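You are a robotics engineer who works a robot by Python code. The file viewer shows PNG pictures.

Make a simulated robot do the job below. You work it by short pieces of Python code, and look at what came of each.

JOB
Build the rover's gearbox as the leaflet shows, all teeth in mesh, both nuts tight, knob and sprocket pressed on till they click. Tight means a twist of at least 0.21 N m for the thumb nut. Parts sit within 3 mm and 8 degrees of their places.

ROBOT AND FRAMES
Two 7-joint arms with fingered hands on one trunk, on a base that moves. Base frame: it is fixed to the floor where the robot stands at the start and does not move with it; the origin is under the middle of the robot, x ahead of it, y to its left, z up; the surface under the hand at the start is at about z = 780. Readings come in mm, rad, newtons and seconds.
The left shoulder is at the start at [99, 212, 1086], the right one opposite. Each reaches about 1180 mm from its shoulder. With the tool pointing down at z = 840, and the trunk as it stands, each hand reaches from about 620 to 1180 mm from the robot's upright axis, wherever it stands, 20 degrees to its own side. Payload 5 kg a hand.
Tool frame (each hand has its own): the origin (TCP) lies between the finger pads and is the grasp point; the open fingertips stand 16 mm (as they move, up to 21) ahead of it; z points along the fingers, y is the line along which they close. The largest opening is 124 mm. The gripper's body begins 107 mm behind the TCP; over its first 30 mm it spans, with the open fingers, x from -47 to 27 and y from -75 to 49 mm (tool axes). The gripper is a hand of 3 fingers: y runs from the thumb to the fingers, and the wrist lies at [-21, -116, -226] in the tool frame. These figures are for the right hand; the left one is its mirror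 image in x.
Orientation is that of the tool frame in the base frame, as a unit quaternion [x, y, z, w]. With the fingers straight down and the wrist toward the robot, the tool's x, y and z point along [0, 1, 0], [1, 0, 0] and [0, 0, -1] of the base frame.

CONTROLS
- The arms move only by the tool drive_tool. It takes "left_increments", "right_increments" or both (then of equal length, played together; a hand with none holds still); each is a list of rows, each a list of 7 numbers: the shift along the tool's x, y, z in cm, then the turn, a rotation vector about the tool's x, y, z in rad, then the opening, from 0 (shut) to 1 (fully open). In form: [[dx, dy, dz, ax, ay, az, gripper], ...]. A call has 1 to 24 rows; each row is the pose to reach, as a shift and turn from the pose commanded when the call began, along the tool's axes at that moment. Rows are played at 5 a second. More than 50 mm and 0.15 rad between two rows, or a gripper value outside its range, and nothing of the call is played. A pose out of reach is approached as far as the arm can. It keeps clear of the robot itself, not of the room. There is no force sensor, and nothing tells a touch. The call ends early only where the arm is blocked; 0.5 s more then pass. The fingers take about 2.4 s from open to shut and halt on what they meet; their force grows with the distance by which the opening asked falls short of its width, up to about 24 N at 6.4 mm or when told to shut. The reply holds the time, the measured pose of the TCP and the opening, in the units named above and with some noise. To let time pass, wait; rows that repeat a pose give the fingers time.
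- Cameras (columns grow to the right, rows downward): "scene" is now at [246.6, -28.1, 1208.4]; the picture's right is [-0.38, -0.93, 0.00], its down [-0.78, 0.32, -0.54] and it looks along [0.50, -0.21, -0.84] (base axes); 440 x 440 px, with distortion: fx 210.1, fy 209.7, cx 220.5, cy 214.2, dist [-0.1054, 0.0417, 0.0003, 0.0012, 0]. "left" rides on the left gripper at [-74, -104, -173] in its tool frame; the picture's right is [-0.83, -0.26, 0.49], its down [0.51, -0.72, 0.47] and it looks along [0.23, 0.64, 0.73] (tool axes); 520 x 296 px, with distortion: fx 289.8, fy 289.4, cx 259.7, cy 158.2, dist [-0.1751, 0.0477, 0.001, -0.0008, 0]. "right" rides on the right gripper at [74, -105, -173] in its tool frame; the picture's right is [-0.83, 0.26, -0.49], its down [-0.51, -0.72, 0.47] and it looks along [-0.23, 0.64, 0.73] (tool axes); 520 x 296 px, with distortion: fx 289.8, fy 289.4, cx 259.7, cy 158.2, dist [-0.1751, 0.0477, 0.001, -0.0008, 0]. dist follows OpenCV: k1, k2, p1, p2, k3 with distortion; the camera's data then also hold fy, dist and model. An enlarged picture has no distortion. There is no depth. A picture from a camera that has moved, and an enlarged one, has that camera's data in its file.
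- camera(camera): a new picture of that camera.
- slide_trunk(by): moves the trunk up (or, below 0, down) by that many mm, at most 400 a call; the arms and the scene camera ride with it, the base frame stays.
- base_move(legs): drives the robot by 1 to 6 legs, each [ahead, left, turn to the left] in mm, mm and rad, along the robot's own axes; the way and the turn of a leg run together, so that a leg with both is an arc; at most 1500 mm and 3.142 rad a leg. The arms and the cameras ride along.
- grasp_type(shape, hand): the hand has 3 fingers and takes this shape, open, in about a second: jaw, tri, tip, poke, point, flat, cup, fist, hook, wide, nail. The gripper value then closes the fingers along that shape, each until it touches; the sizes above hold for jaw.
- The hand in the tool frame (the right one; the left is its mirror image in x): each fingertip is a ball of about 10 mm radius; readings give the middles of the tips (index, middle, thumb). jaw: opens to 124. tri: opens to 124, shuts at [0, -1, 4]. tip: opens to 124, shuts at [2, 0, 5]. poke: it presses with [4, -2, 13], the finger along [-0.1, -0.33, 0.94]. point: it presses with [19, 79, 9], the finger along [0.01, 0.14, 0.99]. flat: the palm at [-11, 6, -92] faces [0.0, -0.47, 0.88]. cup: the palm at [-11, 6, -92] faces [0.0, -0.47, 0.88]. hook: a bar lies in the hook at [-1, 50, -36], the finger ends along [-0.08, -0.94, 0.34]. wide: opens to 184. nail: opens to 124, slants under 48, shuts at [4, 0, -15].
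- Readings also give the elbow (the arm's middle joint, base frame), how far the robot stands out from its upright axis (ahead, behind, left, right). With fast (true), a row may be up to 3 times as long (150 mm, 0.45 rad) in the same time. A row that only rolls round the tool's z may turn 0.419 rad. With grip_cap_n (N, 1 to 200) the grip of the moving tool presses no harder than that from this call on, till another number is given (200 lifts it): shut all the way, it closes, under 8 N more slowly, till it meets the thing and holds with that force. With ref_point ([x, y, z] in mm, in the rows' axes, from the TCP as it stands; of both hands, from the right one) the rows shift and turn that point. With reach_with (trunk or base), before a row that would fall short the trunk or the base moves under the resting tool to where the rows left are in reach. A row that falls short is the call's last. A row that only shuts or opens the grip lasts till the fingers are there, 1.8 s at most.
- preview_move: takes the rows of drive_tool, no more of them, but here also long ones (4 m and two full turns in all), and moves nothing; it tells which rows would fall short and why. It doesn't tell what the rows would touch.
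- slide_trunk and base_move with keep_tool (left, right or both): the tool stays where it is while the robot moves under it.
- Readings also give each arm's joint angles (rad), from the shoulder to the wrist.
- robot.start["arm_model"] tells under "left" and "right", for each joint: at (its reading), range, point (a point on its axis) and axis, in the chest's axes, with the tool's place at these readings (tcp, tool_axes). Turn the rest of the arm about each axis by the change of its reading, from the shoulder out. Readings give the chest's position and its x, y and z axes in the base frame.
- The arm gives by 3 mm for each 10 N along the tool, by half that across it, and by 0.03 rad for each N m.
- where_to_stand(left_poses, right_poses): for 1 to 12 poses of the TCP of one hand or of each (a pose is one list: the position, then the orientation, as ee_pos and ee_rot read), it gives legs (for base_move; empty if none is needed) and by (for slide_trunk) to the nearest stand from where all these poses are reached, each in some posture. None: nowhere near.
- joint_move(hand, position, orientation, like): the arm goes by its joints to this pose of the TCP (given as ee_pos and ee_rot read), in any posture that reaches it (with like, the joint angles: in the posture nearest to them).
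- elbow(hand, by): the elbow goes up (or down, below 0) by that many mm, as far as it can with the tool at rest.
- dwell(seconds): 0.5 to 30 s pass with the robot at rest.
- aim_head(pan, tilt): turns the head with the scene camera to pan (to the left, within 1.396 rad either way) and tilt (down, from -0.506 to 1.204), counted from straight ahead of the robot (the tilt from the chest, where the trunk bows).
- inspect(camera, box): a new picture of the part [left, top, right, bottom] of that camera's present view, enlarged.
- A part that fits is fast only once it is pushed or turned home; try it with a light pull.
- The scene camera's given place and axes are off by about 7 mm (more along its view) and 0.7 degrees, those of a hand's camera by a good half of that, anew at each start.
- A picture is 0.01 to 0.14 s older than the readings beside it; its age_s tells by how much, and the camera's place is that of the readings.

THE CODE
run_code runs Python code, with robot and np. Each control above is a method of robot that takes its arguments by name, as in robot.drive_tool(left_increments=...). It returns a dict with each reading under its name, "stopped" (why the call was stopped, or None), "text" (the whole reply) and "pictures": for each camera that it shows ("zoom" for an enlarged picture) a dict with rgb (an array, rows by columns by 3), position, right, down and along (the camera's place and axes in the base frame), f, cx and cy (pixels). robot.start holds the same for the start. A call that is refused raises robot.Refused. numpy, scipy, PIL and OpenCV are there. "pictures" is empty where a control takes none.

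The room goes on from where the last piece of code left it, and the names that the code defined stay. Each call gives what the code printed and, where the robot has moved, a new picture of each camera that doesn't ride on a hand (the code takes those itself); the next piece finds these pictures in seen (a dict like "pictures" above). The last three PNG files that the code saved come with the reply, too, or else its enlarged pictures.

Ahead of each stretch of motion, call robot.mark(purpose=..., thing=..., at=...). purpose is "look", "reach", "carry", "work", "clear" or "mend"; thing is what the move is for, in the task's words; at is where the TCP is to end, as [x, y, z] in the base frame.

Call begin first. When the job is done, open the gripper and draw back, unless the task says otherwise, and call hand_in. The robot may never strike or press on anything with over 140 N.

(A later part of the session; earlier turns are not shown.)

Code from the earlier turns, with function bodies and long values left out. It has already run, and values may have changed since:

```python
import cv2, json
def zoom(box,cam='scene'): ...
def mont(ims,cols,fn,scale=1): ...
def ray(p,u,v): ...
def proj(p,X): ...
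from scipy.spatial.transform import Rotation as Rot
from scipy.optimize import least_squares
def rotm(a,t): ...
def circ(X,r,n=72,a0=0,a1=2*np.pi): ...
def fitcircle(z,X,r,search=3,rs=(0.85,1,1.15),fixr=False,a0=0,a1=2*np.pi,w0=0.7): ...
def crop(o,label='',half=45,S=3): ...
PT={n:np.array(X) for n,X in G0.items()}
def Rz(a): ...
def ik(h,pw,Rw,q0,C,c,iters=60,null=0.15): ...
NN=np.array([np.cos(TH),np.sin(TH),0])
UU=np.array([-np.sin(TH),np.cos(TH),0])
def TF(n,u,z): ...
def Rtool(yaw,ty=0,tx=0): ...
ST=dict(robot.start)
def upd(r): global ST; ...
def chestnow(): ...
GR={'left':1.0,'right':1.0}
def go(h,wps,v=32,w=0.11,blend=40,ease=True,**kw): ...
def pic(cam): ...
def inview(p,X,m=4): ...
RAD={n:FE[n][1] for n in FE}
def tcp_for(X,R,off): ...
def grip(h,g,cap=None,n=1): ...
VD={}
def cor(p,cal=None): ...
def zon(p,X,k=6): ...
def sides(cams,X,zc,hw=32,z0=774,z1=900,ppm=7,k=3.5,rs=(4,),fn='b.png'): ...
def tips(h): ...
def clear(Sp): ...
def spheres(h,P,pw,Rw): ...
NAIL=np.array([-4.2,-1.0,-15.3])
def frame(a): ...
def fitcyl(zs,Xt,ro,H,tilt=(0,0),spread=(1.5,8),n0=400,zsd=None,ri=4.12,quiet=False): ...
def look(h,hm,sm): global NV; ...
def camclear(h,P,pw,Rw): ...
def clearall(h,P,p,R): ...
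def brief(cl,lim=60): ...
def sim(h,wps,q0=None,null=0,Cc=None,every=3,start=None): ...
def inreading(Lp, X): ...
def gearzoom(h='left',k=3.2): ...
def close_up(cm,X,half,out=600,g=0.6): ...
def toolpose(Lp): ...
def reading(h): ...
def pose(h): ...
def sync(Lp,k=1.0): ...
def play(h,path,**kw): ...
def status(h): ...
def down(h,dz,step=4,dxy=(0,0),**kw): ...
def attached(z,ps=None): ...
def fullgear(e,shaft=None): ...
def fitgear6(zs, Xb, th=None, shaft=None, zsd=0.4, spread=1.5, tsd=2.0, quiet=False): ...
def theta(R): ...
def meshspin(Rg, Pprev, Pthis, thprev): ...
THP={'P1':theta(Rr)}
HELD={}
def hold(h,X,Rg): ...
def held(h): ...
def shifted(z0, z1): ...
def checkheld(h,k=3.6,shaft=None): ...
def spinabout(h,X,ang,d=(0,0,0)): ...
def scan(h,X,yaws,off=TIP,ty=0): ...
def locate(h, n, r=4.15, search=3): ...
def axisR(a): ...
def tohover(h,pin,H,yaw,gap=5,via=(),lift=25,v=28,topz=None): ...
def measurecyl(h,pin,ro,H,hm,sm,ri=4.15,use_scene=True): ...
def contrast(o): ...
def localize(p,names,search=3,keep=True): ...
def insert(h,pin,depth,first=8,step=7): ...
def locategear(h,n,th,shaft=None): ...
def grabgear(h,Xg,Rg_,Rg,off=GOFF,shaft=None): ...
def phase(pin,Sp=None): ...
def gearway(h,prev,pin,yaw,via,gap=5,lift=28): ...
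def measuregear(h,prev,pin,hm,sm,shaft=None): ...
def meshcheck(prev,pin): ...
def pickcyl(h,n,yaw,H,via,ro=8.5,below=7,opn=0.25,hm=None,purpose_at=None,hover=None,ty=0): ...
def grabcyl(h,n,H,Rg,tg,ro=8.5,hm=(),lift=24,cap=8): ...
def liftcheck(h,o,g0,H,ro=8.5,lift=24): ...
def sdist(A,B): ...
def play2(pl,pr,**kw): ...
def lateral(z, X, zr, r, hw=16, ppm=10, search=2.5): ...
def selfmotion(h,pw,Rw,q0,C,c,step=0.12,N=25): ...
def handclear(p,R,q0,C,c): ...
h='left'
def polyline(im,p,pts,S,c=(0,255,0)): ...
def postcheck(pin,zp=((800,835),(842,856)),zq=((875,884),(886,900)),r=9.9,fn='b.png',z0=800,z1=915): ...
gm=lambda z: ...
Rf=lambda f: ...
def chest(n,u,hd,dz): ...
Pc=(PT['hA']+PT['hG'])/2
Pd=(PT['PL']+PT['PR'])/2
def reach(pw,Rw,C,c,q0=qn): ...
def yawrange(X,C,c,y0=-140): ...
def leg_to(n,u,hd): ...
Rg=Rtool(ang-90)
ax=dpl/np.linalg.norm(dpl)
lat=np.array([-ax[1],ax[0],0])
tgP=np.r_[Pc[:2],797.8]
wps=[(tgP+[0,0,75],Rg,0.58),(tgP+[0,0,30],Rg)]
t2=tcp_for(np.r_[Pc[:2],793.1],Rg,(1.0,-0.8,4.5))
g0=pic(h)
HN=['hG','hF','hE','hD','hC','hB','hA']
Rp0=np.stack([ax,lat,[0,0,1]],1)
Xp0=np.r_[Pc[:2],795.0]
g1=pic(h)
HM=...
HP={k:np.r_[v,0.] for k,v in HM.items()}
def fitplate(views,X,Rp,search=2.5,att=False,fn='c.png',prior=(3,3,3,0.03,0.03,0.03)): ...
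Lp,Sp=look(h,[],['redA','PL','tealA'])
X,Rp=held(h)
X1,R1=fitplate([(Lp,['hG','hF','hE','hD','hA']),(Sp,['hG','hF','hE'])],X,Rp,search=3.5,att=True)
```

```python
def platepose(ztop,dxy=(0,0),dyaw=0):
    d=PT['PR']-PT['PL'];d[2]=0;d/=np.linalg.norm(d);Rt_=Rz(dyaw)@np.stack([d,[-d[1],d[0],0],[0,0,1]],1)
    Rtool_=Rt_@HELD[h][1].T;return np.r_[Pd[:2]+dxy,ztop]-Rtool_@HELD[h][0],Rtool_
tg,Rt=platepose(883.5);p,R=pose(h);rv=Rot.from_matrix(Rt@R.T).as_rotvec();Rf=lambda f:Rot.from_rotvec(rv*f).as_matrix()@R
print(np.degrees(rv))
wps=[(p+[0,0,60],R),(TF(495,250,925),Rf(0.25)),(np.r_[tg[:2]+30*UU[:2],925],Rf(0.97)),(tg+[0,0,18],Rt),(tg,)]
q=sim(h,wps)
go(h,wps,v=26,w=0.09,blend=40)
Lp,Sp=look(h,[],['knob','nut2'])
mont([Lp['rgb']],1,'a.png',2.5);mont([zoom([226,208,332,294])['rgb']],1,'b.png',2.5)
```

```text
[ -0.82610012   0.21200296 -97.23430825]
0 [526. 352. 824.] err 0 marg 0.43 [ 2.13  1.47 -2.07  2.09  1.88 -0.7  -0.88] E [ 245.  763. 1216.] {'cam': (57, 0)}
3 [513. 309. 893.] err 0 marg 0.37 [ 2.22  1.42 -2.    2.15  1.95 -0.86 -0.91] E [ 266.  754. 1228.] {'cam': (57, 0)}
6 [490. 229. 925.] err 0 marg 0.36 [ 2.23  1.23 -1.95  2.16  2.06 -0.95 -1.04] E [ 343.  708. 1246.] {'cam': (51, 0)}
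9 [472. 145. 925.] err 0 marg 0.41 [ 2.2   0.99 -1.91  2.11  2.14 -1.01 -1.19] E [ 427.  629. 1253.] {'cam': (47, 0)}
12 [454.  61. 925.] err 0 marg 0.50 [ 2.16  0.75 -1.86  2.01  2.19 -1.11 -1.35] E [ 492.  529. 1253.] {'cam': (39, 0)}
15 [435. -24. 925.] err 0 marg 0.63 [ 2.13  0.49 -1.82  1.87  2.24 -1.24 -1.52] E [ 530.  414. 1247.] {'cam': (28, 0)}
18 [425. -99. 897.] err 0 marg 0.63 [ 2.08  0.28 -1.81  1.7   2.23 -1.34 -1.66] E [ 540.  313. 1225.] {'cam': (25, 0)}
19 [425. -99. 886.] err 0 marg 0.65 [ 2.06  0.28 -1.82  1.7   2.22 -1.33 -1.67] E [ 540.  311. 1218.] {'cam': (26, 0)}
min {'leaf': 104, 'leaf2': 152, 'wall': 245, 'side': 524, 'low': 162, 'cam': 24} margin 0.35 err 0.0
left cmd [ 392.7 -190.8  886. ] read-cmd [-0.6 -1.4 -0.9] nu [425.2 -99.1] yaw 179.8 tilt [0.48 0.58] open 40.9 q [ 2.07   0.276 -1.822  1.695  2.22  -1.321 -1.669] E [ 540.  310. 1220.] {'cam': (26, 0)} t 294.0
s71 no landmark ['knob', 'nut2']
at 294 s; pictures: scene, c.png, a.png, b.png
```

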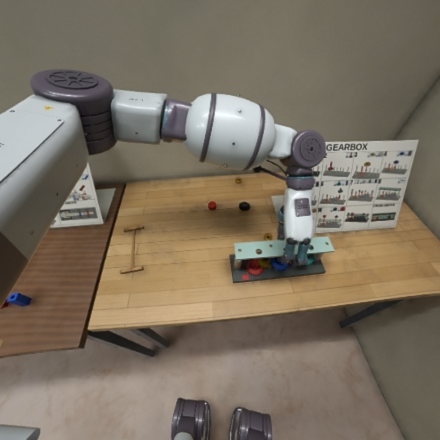

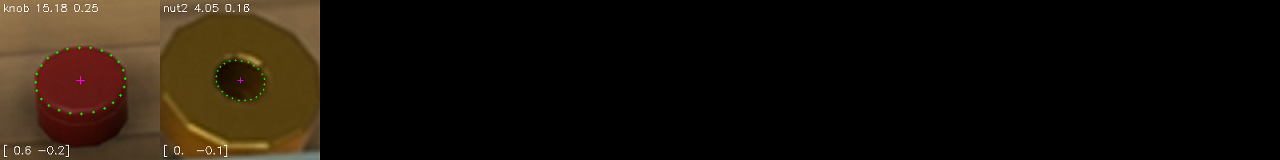

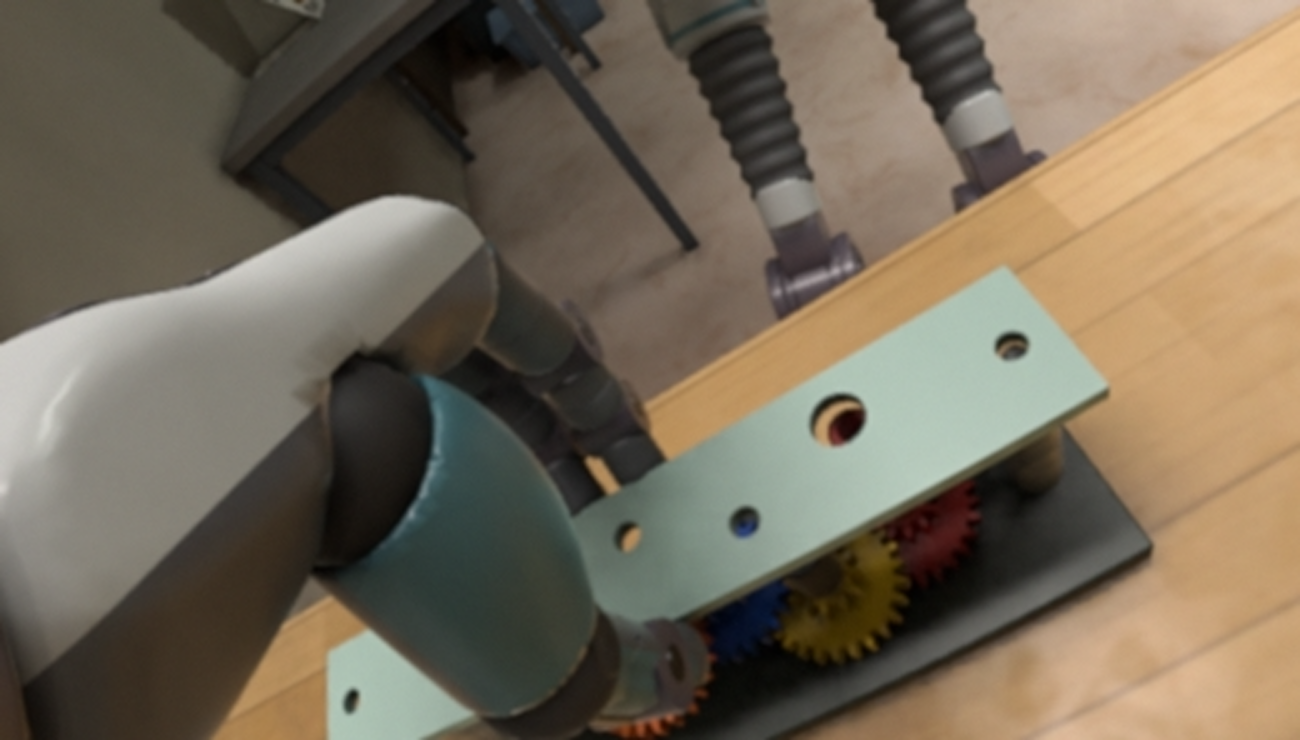

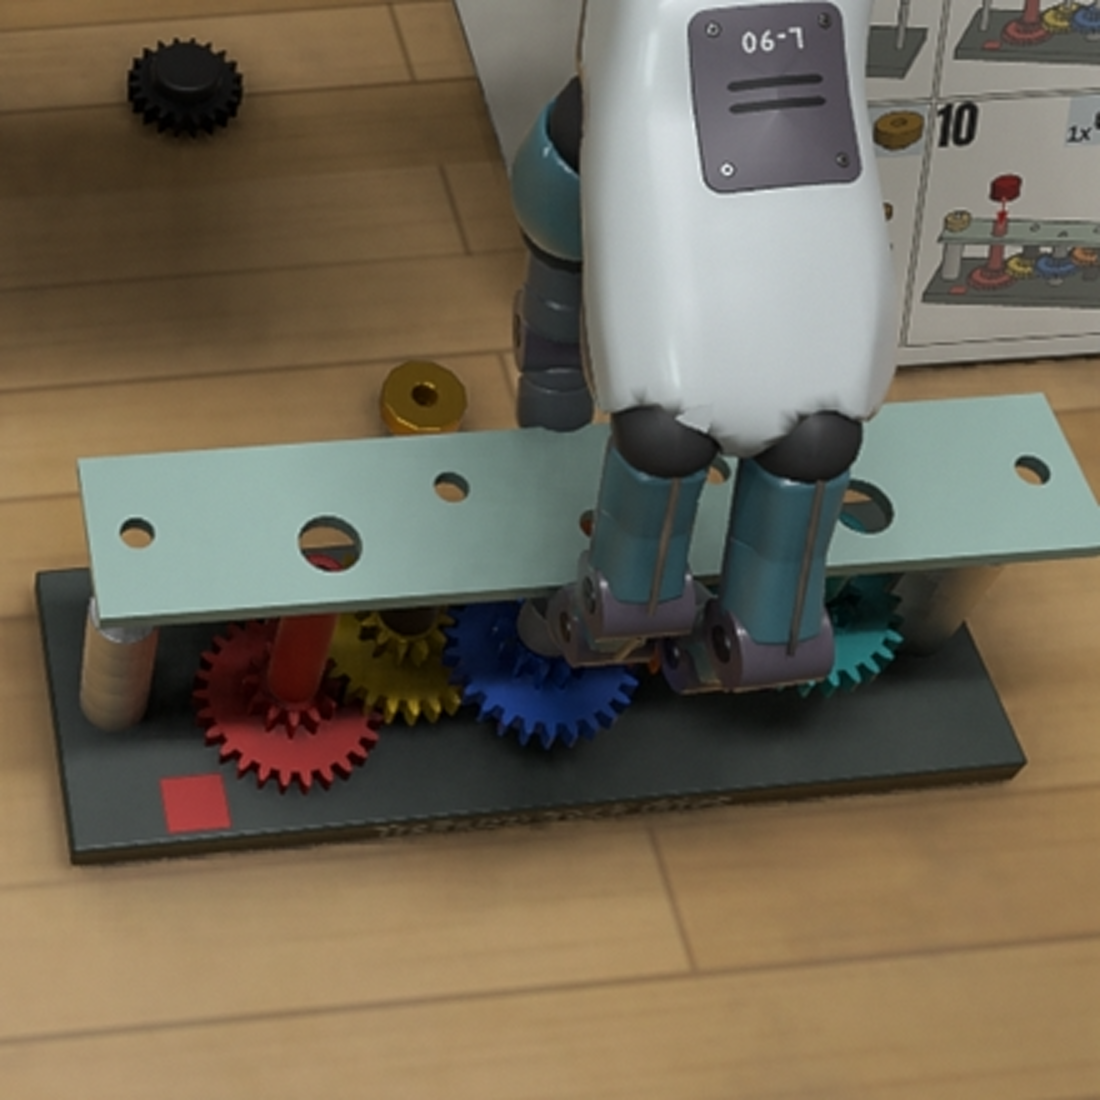

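```python
def gearloc(Lp,pin,seat,k=4.5):
    # localise a hand camera picture by a seated gear (ray to its disc centre), added to other observations
    z=zon(Lp,np.r_[PT[pin][:2],seat+8],k);X0=np.r_[PT[pin][:2],seat]
    X1,R1,i=fitgear6([z],X0,th=THP[pin],spread=1.5,tsd=0.15,zsd=0.05,shaft={'P1':78.1,'P5':42}.get(pin))
    u,v=proj(cor(z),X1+[0,0,8])[0];return dict(z=z,u=u,v=v,n=pin,P=X0+[0,0,8]),i
def jointplate(Lp,Sp,hn,sn,fixed):
    X,Rp=held(h);tag=Lp['tag'];VD[tag]=np.zeros(6);sc=np.array([1,1,1,500,500,500.]);X0,R0=X.copy(),Rp.copy();x=np.zeros(12)
    Z=[(k,zon(p,X+Rp@HP[k],6)) for p,names in((Lp,hn),(Sp,sn)) for k in names]
    for it in range(2):
        O=[]
        for k,z in Z:
            if z is None: continue
            o=fitcircle(z,X+Rp@HP[k],RAD[k],search=3 if it==0 else 0.8,rs=(1,));o['n']=k
            o['ok']=abs(o['r']-RAD[k])<(0.4 if it else 0.6) and o['rms']<0.24;O.append(o)
        G=[o for o in O if o['ok']]
        def un(x): return X0+x[:3],Rot.from_rotvec(x[3:6]/100).as_matrix()@R0
        def res(x):
            Xx,Rx=un(x);VD[tag]=x[6:]/sc;out=[]
            for o in G+fixed:
                oo,d=ray(cor(o['z']),o['u'],o['v']);Y=(o['P'] if 'P' in o else Xx+Rx@HP[o['n']])-oo;out.append((Y-d*(Y@d))/(0.25 if 'P' in o else 0.15))
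            return np.r_[np.concatenate(out),x[:6]/3,x[6:]/np.array([.6,.6,.6,1,1,1])]
        f=least_squares(res,x,loss='soft_l1',f_scale=1.5);x=f.x;X,Rp=un(x);r=res(x)
    cov=np.linalg.inv(f.jac.T@f.jac)
    print('plate',X.round(2),'sd',np.sqrt(np.diag(cov))[:6].round(2),'pitch,roll',np.degrees(Rp[2,:2]).round(2),'cam delta',x[6:].round(2))
    print({o['z']['cam'][0]+o['n']:round(float(np.linalg.norm(r[3*i:3*i+3])*.15),2) for i,o in enumerate(G+fixed)},'dropped',[o['z']['cam'][0]+o['n'] for o in O if not o['ok']])
    print('hG-PL',(X+Rp@HP['hG']-PT['PL']).round(2),'hA-PR',(X+Rp@HP['hA']-PT['PR']).round(2))
    mont([cv2.resize(crop(o,'%s %.2f %.2f'%(o['n'],o['r'],o['rms']),half=int(np.ptp(o['ring'],axis=0).max()*0.8)+3,S=3),(240,240)) for o in O],5,'c.png')
    return X,Rp
VD[Lp['tag']]=np.zeros(6);VD[Sp['tag']]=np.zeros(6)
oy,iy=gearloc(Lp,'P2',800.55);mont(iy,1,'a.png')
X1,R1=jointplate(Lp,Sp,['hG','hF','hE','hD','hA'],['hG','hF','hE','hA'],[oy])
```

```text
bottom [ 408.79 -157.65  800.55] tilt [0.98 0.08] theta -31.22 score 0.426
plate [ 395.76 -194.33  881.84] sd [0.13 0.13 0.25 0.37 1.52 0.1 ] pitch,roll [-0.47  0.03] cam delta [-0.12  0.17 -0.69 -0.36 -0.53 -0.09]
{'lhG': 0.08, 'lhF': 0.06, 'lhE': 0.02, 'lhD': 0.05, 'lhA': 0.06, 'shG': 0.14, 'shF': 0.09, 'shE': 0.19, 'shA': 0.07, 'lP2': 0.17} dropped []
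hG-PL [ 2.92 -2.77 10.77] hA-PR [ 0.1  -2.13  8.74]
at 294 s; pictures: a.png, c.png
```

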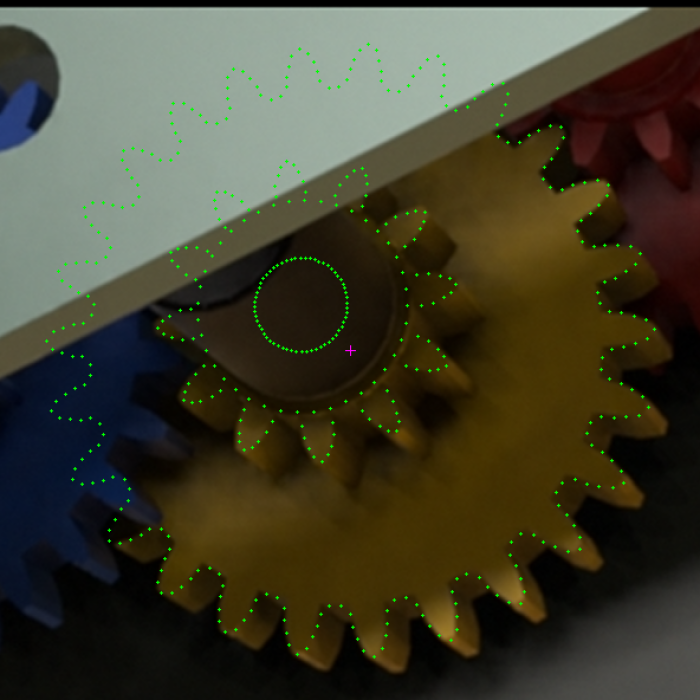

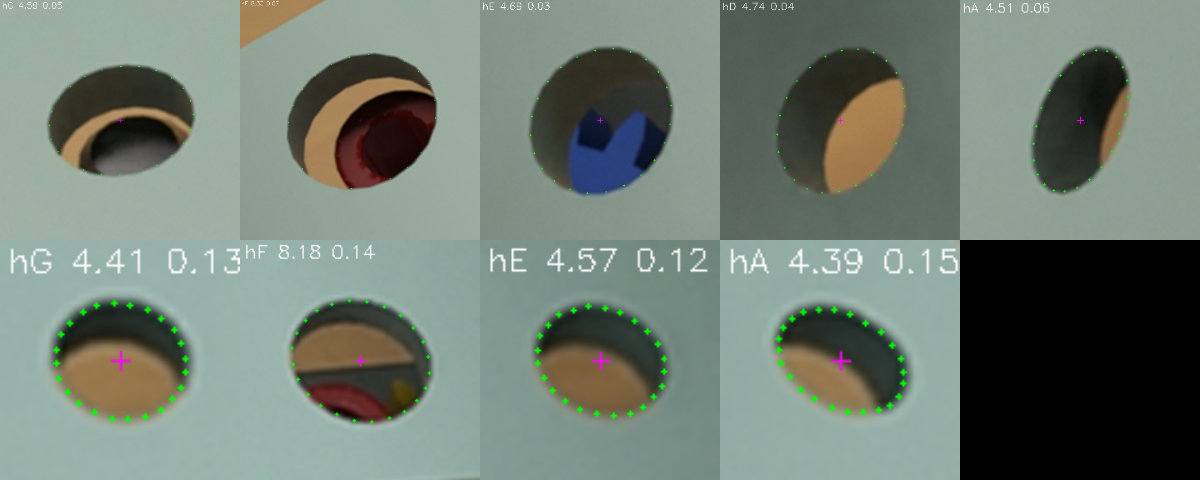

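```python
sync(Lp);hold(h,X1,R1)
tg,Rt=platepose(879.4);p,R=pose(h);rv=Rot.from_matrix(Rt@R.T).as_rotvec()
play(h,[(p+(tg-p)*[0.6,0.6,0.2],Rot.from_rotvec(rv*0.6).as_matrix()@R,0),(p+(tg-p)*[1,1,0.6],Rt,0),(tg,Rt,0)])
Lp,Sp=look(h,[],[]);VD[Lp['tag']]=np.zeros(6);VD[Sp['tag']]=np.zeros(6)
oy,iy=gearloc(Lp,'P2',800.55)
X1,R1=jointplate(Lp,Sp,['hG','hF','hE','hD','hA'],['hG','hF','hE','hA'],[oy])
ims=[]
for q_,k,pin,r_ in((Lp,'hG','PL',3.0),(Lp,'hF','redA',4.15),(Sp,'hG','PL',3.0),(Sp,'hA','PR',3.0)):
    im,qq,S_=close_up(q_,X1+R1@HP[k],70 if q_ is Lp else 24,out=500,g=0.7)
    for a_,b_ in proj(qq,circ(PT[pin],r_,24))*S_: cv2.circle(im,(int(a_),int(b_)),1,(0,255,0),-1)
    ims.append(im)
mont(ims,2,'a.png')
```

```text
sync [ 1.08 -2.2  -2.13] [ 0.02 -0.11  0.22]
bottom [ 408.04 -157.63  800.55] tilt [ 1.15 -0.18] theta -31.36 score 0.411
plate [ 394.87 -191.    879.3 ] sd [0.13 0.13 0.26 0.37 1.56 0.1 ] pitch,roll [ 1.02 -0.43] cam delta [ 0.04  0.38 -1.26 -0.6  -0.17  0.02]
{'lhG': 0.1, 'lhF': 0.07, 'lhE': 0.03, 'lhD': 0.06, 'lhA': 0.06, 'shG': 0.1, 'shF': 0.14, 'shE': 0.14, 'shA': 0.06, 'lP2': 0.22} dropped []
hG-PL [0.29 0.94 5.03] hA-PR [0.94 0.82 9.4 ]
at 295 s; pictures: scene, c.png, a.png
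```

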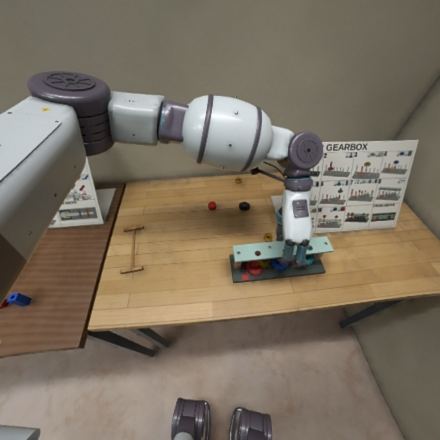

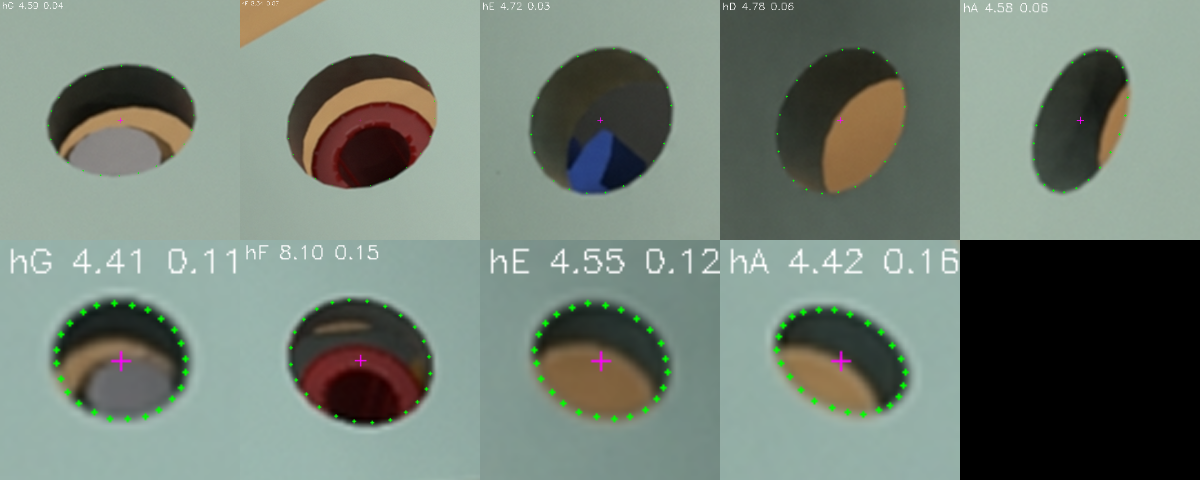

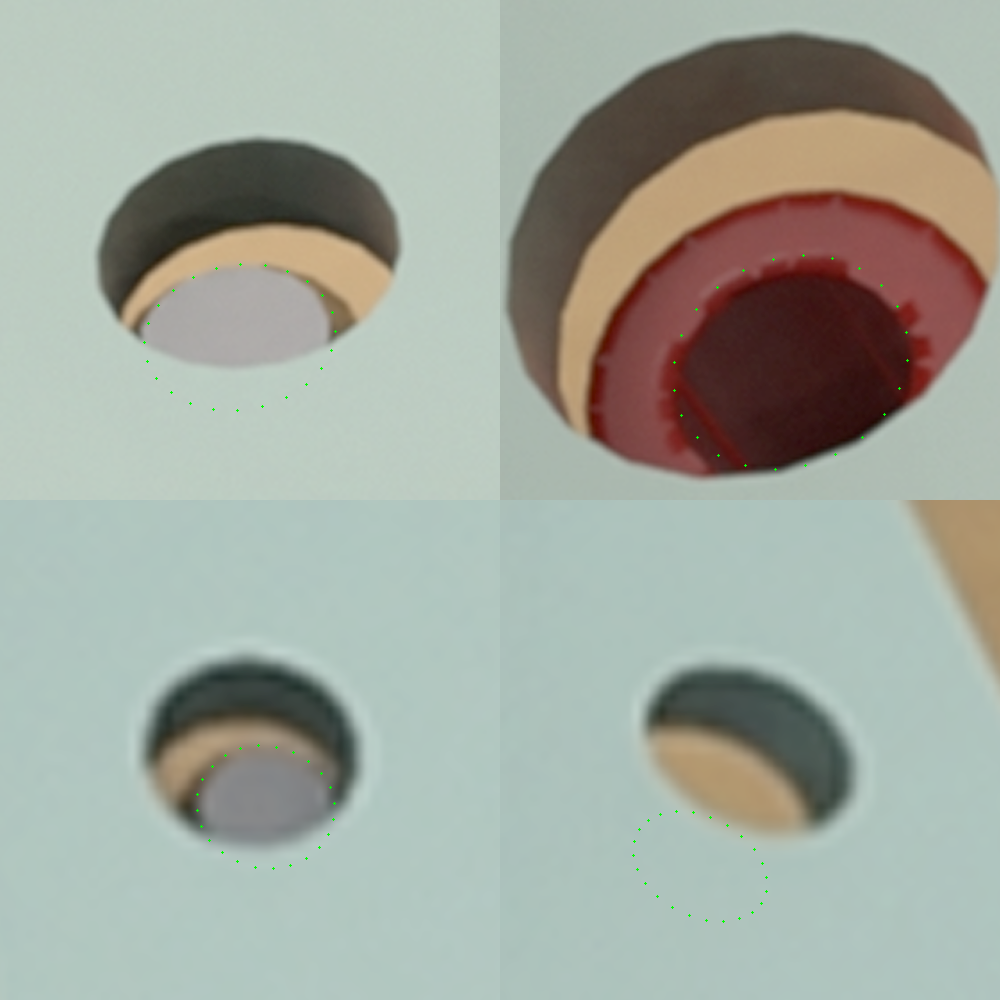

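```python
sync(Lp);hold(h,X1,R1);p,R=pose(h)
play(h,[(p+[-0.55,-0.85,0],R,0),(p+[-0.55,-0.85,-1.5],R,0),(p+[-0.55,-0.85,-3],R,0)])
def platecheck(fixed=True):
    global X1,R1,Lp,Sp
    Lp,Sp=look(h,[],[]);VD[Lp['tag']]=np.zeros(6);VD[Sp['tag']]=np.zeros(6)
    oy,iy=gearloc(Lp,'P2',800.55)
    X1,R1=jointplate(Lp,Sp,['hG','hF','hE','hD','hA'],['hG','hF','hE','hA'],[oy])
    ims=[]
    for q_,k,pin,r_ in((Lp,'hG','PL',3.0),(Lp,'hA','PR',3.0),(Sp,'hG','PL',3.0),(Sp,'hA','PR',3.0)):
        im,qq,S_=close_up(q_,X1+R1@HP[k],70 if q_ is Lp else 24,out=500,g=0.7)
        for a_,b_ in proj(qq,circ(PT[pin],r_,24))*S_: cv2.circle(im,(int(a_),int(b_)),1,(0,255,0),-1)
        ims.append(im)
    mont(ims,2,'a.png')
platecheck()
```

```text
sync [ 0.38  0.48 -0.18] [-0.11 -0.08 -0.04]
bottom [ 407.89 -158.83  800.55] tilt [ 0.34 -0.1 ] theta -31.38 score 0.416
plate [ 393.9  -191.75  876.33] sd [0.14 0.14 0.28 0.37 1.55 0.11] pitch,roll [ 1.01 -0.69] cam delta [ 0.93  0.14 -0.81 -0.3   0.41 -0.54]
{'lhG': 0.09, 'lhF': 0.09, 'lhE': 0.02, 'lhD': 0.05, 'lhA': 0.09, 'shG': 0.12, 'shF': 0.11, 'shE': 0.15, 'shA': 0.12, 'lP2': 0.29} dropped []
hG-PL [-0.71  0.2   2.08] hA-PR [0.   0.06 6.41]
at 296 s; pictures: scene, c.png, a.png
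```

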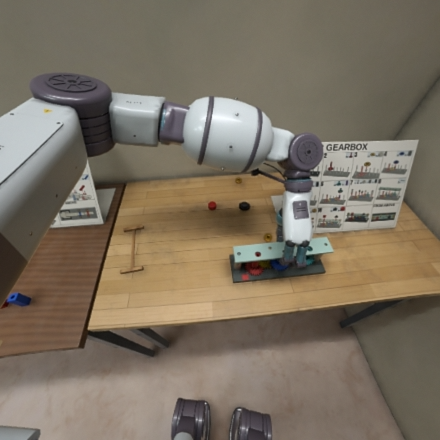

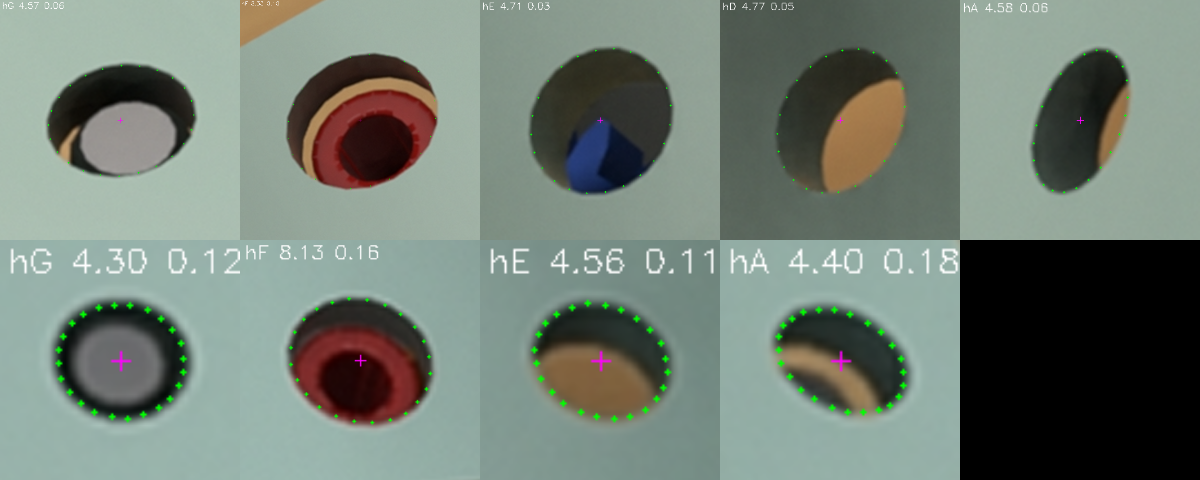

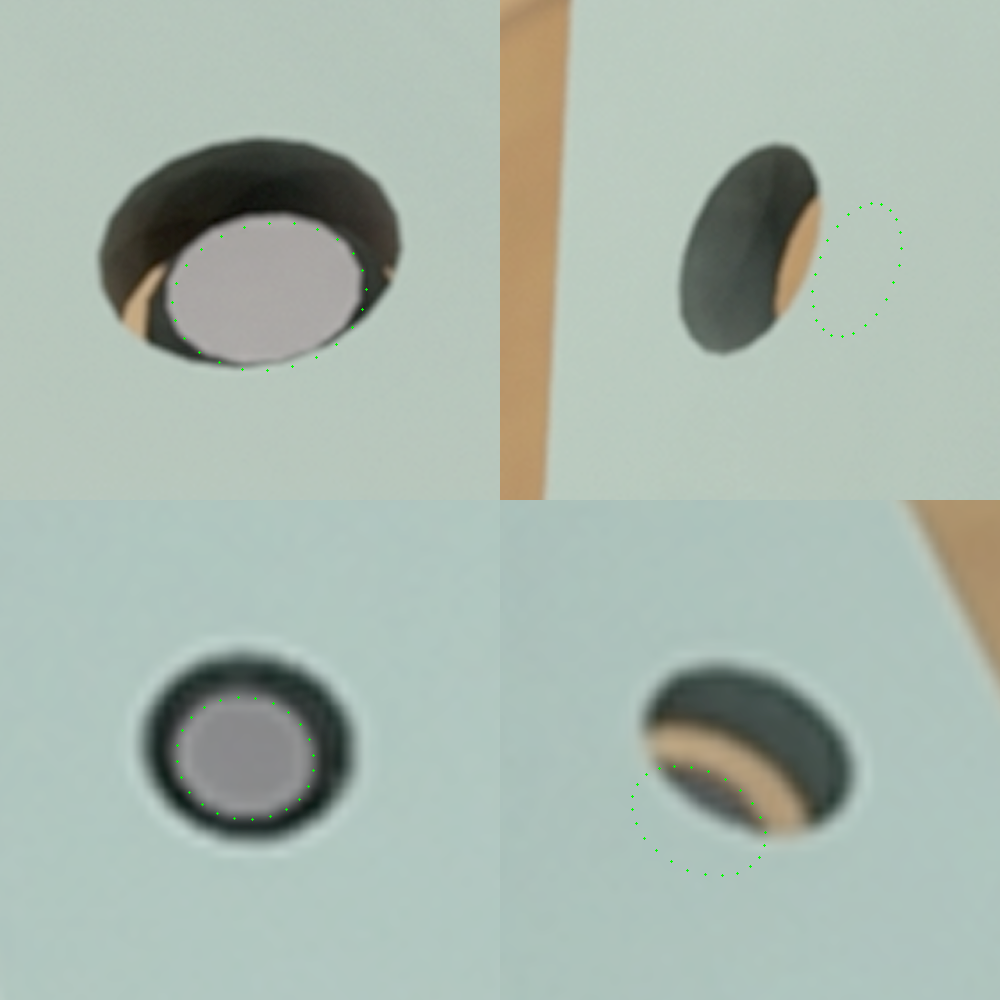

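```python
hold(h,X1,R1)
down(h,9,1.8,dxy=(0.3,-0.1))
Lp,Sp=look(h,['PL','redA'],['PL','redA'])
X,Rp=held(h)
X1,R1=fitplate([(Lp,['hE','hD']),(Sp,['hE'])],X,Rp,search=2)
mont([Lp['rgb']],1,'a.png',2.5);mont([zoom([226,208,340,294])['rgb']],1,'b.png',2.5)
```

```text
cmd [ 392.4 -191.1  869.3] read-cmd [-1.2  1.1  0.5] open 41.4
l74 delta [ 0.03  0.41  0.32 -0.   -0.13  1.57] {'PL': 0.32, 'redA': 0.28} dropped []
s74 delta [-0.03  0.    0.    0.   -0.03  0.01] {'redA': 0.02} dropped ['PL']
plate [ 394.12 -191.75  868.1 ] yaw -89.5 pitch,roll [ 1.59 -0.96] moved [-0.08  0.09  0.77 -0.89  0.68  0.47]
{'lhE': 0.01, 'lhD': 0.02, 'shE': 0.02} dropped []
at 297 s; pictures: scene, c.png, a.png, b.png
```

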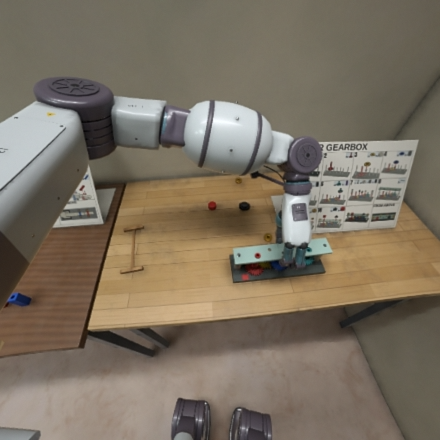

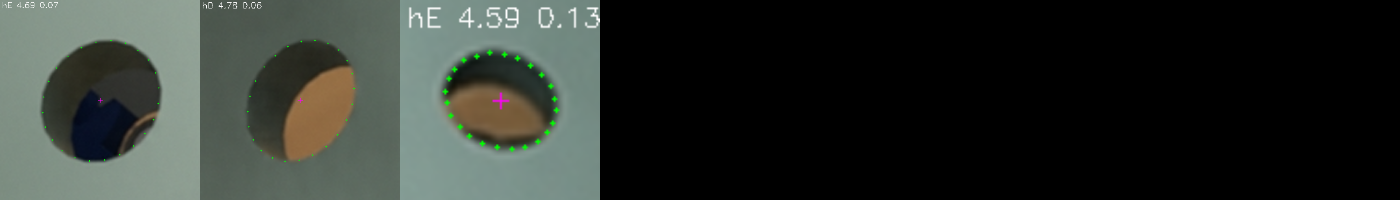

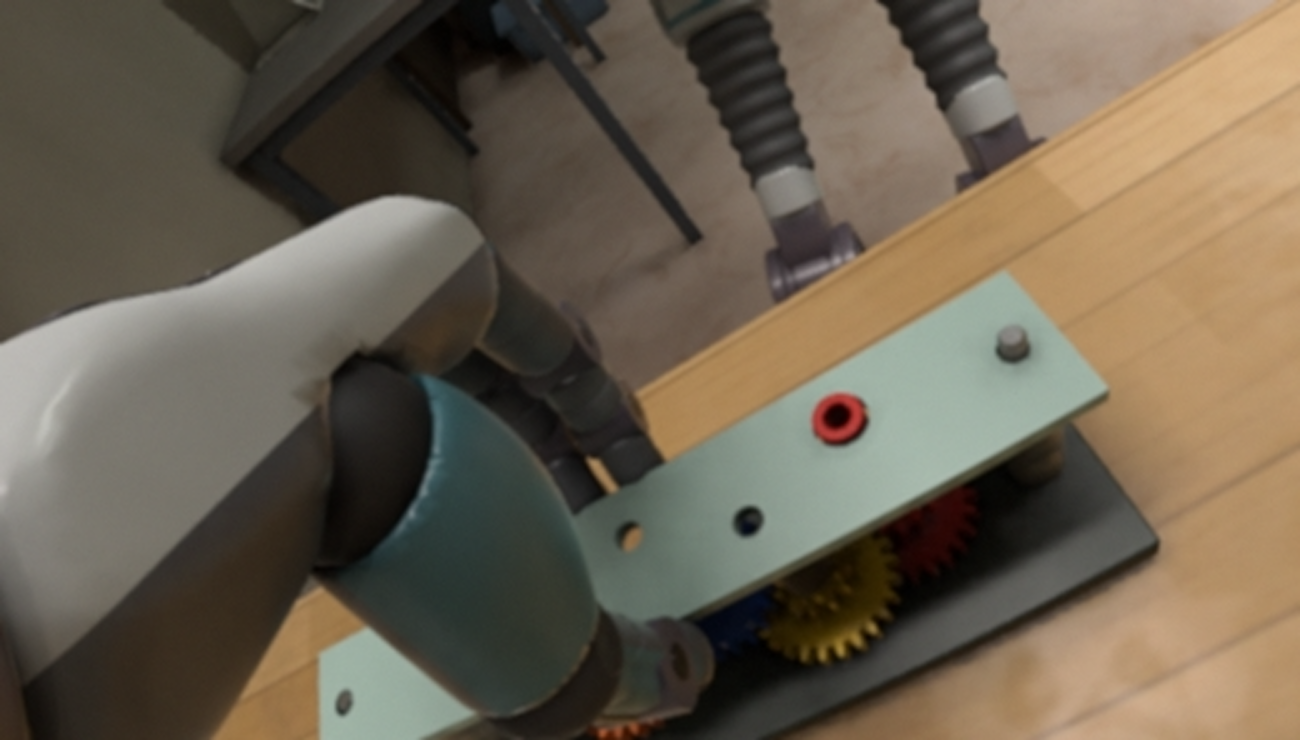

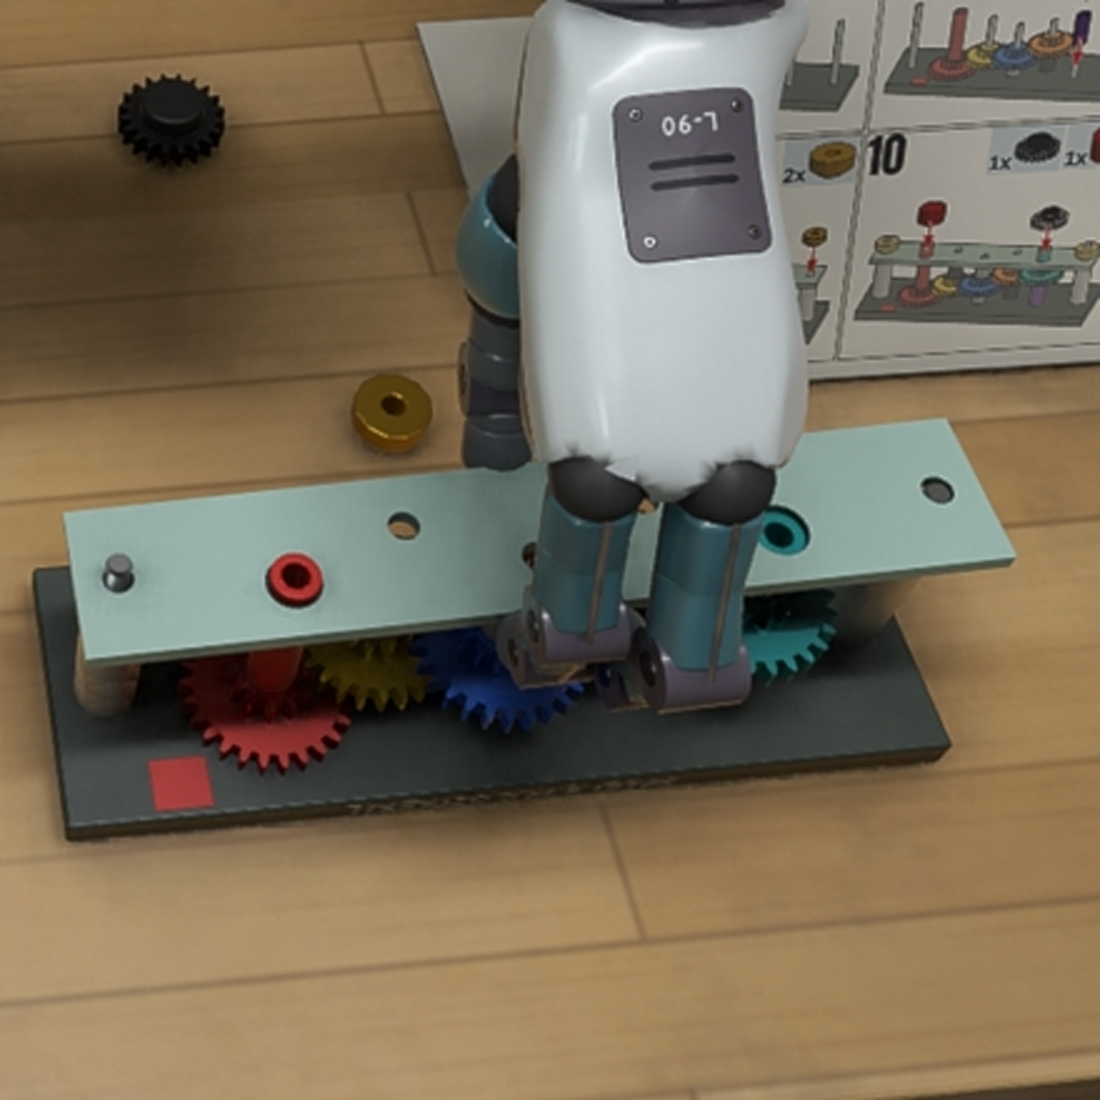

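```python
X,Rp=held(h);p,R=pose(h);axl=np.cross([0,0,1],Rp[:,0]);axl/=np.linalg.norm(axl)
path=[]
for t in np.linspace(0,1,8)[1:]:
    Q=rotm(axl,np.radians(1.3)*min(1,1.4*t));path.append((X+Q@(p-X)-[0,0,14.8*t],Q@R,0))
print('pitch after',np.degrees((Q@Rp)[2,0]))
play(h,path);print((reading(h)[0]-pose(h)[0]).round(1))
robot.mark(purpose='clear',thing='top plate',at=[float(x) for x in pose(h)[0]+[0,0,60]])
grip(h,0.52,cap=200)
Lp,Sp=look(h,['PL','redA'],['PL','redA','tealA']);sync(Lp)
mont([Lp['rgb']],1,'a.png',2.5);mont([zoom([226,208,340,294])['rgb']],1,'b.png',2.5)
sides([Sp,Lp],PT['PL'],850,z0=815,z1=885,k=5,rs=(4,),fn='c.png')
```

```text
pitch after -0.2854131657334768
[-2.2  1.6  1.3]
left open 63.6 [[-7.9, 42.4, 4.9], [16.2, 41.1, 4.2], [0.2, -43.0, 4.0]] [390.2, -189.6, 855.8] t 300.4
l75 delta [ 0.04  0.57  0.07 -0.15 -0.05  1.4 ] {'PL': 0.28, 'redA': 0.23} dropped []
s75 delta [ 0.02  0.05  0.01 -0.05  0.01  0.  ] {'PL': 0.11, 'redA': 0.08, 'tealA': 0.03} dropped []
sync [-1.02  0.44  0.51] [0.   0.09 0.05]
at 300 s; pictures: scene, a.png, b.png, c.png
```

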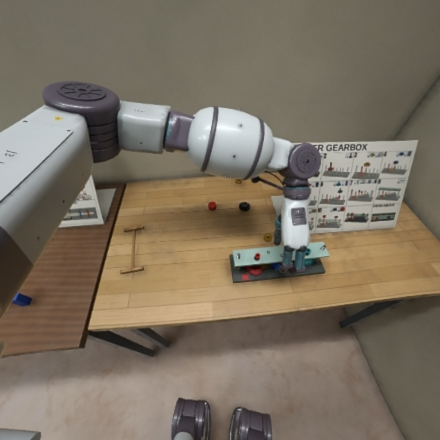

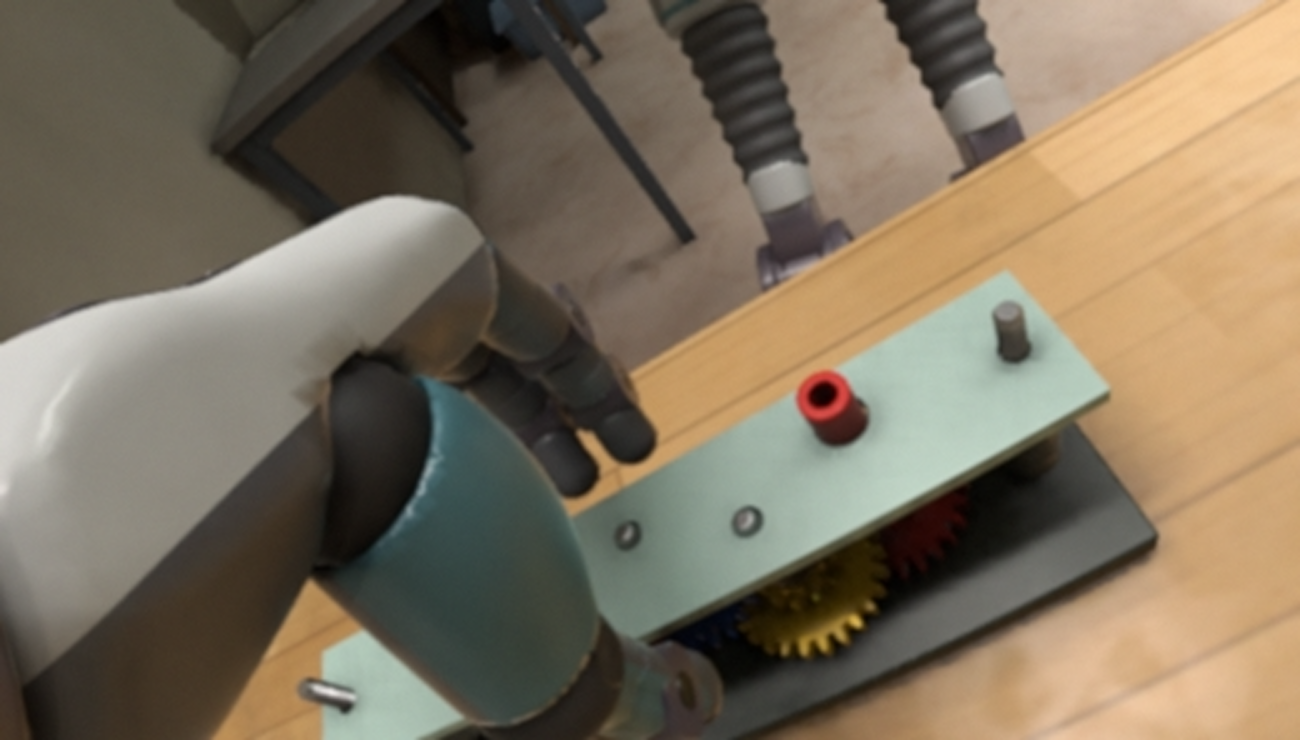

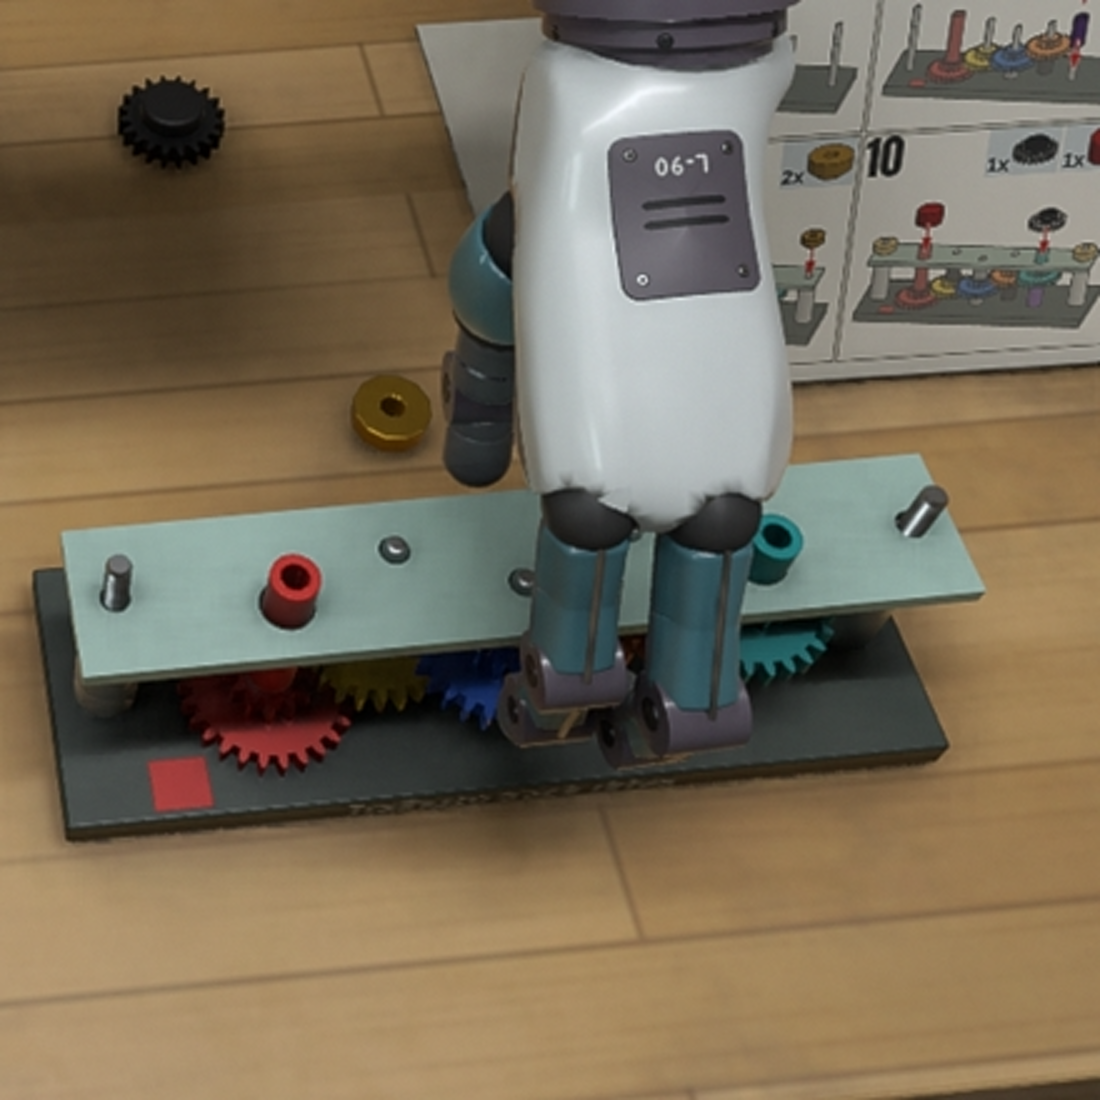

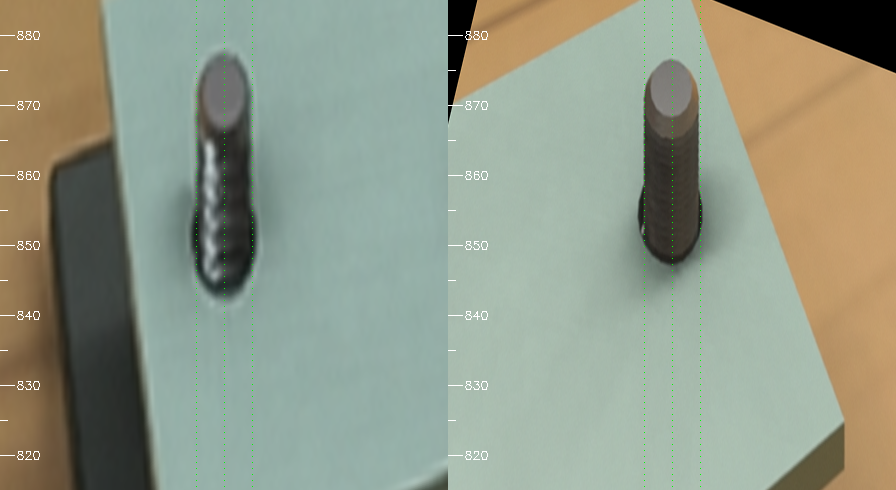

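```python
d=PT['PR']-PT['PL'];d[2]=0;d/=np.linalg.norm(d);RP=np.stack([d,[-d[1],d[0],0],[0,0,1]],1);XP=np.r_[Pd[:2],852.5]
def cornerz(q_,X,half=26):
    im,qq,S_=close_up(q_,X,half,out=300,g=0.8);a_,b_=proj(qq,X)[0]*S_;cv2.drawMarker(im,(int(a_),int(b_)),(255,0,0),cv2.MARKER_CROSS,10,1);return im
ims=[cornerz(q_,XP+RP@[sx*135.15,sy*24,0],half) for q_,half in((Sp,22),(Lp,60)) for sx,sy in((-1,-1),(-1,1),(1,-1),(1,1)) if inview(q_,XP+RP@[sx*135.15,sy*24,0],0) is not None]
mont(ims,4,'a.png')
zn=zon(Sp,PT['nut2']-[0,0,6],6);im,qq,S_=close_up(Sp,PT['nut2']-[0,0,6],42,out=700,g=0.7)
for X,r_ in((PT['nut2'],14),(PT['nut2']-[0,0,9],14),(PT['nut2']-[0,0,14.1],9)):
    for a_,b_ in proj(qq,circ(X,r_,40))*S_: cv2.circle(im,(int(a_),int(b_)),1,(0,255,0),-1)
mont([im],1,'b.png')
def boxd(P,lo,hi): return np.linalg.norm(np.maximum(np.maximum(np.array(lo)-P,P-np.array(hi)),0),axis=1)
def cyld(P,X,r,z0,z1): return np.hypot(np.maximum(np.linalg.norm(P[:,:2]-X[:2],axis=1)-r,0),np.maximum(np.maximum(z0-P[:,2],P[:,2]-z1),0))
def gbclear(Sp_):
    Pn=np.c_[Sp_[:,:3]@NN,Sp_[:,:3]@UU,Sp_[:,2]];r=Sp_[:,3];o={}
    o['plate']=boxd(Pn,(403,-235,847),(451,36,853))-r
    for k,z in(('P2',800.5),('P4',818.6),('P3',809.6)): o[k]=cyld(Sp_,PT[k],28,z,z+8)-r
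    for k,rr in(('P1',7.5),('P5',7.5),('PL',4),('PR',4)): o['t'+k]=cyld(Sp_,PT[k],rr,850,872)-r
    return o
C,c=chestnow()
for yaw in range(-100,-150,-8):
    R=Rtool(yaw);pw=tcp_for(np.r_[PT['nut2'][:2],791.4],R,NAIL);q,e,m,P=ik(h,pw,R,ST['left_joint angles'],C,c,iters=40,null=0);S__=spheres(h,P,pw,R)[:-1]
    print(yaw,round(m,2),brief(clearall(h,P,pw,R),40),brief({'leaf':clear(S__)['leaf']},40),brief(gbclear(S__),30))
```

```text
-100 0.36 {'leaf': (-9, 22)} {'leaf': (3, 19)} {}
-108 0.48 {'leaf': (-2, 22)} {'leaf': (10, 19)} {'P4': (28, 18)}
-116 0.56 {'leaf': (4, 22)} {'leaf': (17, 19)} {'P4': (21, 18)}
-124 0.61 {'leaf': (11, 22)} {'leaf': (23, 19)} {'P4': (15, 18)}
-132 0.65 {'leaf': (17, 22)} {'leaf': (30, 19)} {'plate': (27, 18), 'P4': (10, 18)}
-140 0.67 {'leaf': (24, 22)} {'leaf': (34, 12)} {'plate': (23, 18), 'P4': (6, 18), 'P3': (26, 18)}
-148 0.69 {'leaf': (30, 22)} {'leaf': (32, 12)} {'plate': (20, 18), 'P2': (30, 21), 'P4': (4, 18), 'P3': (20, 18)}
at 300 s; pictures: a.png, b.png
```

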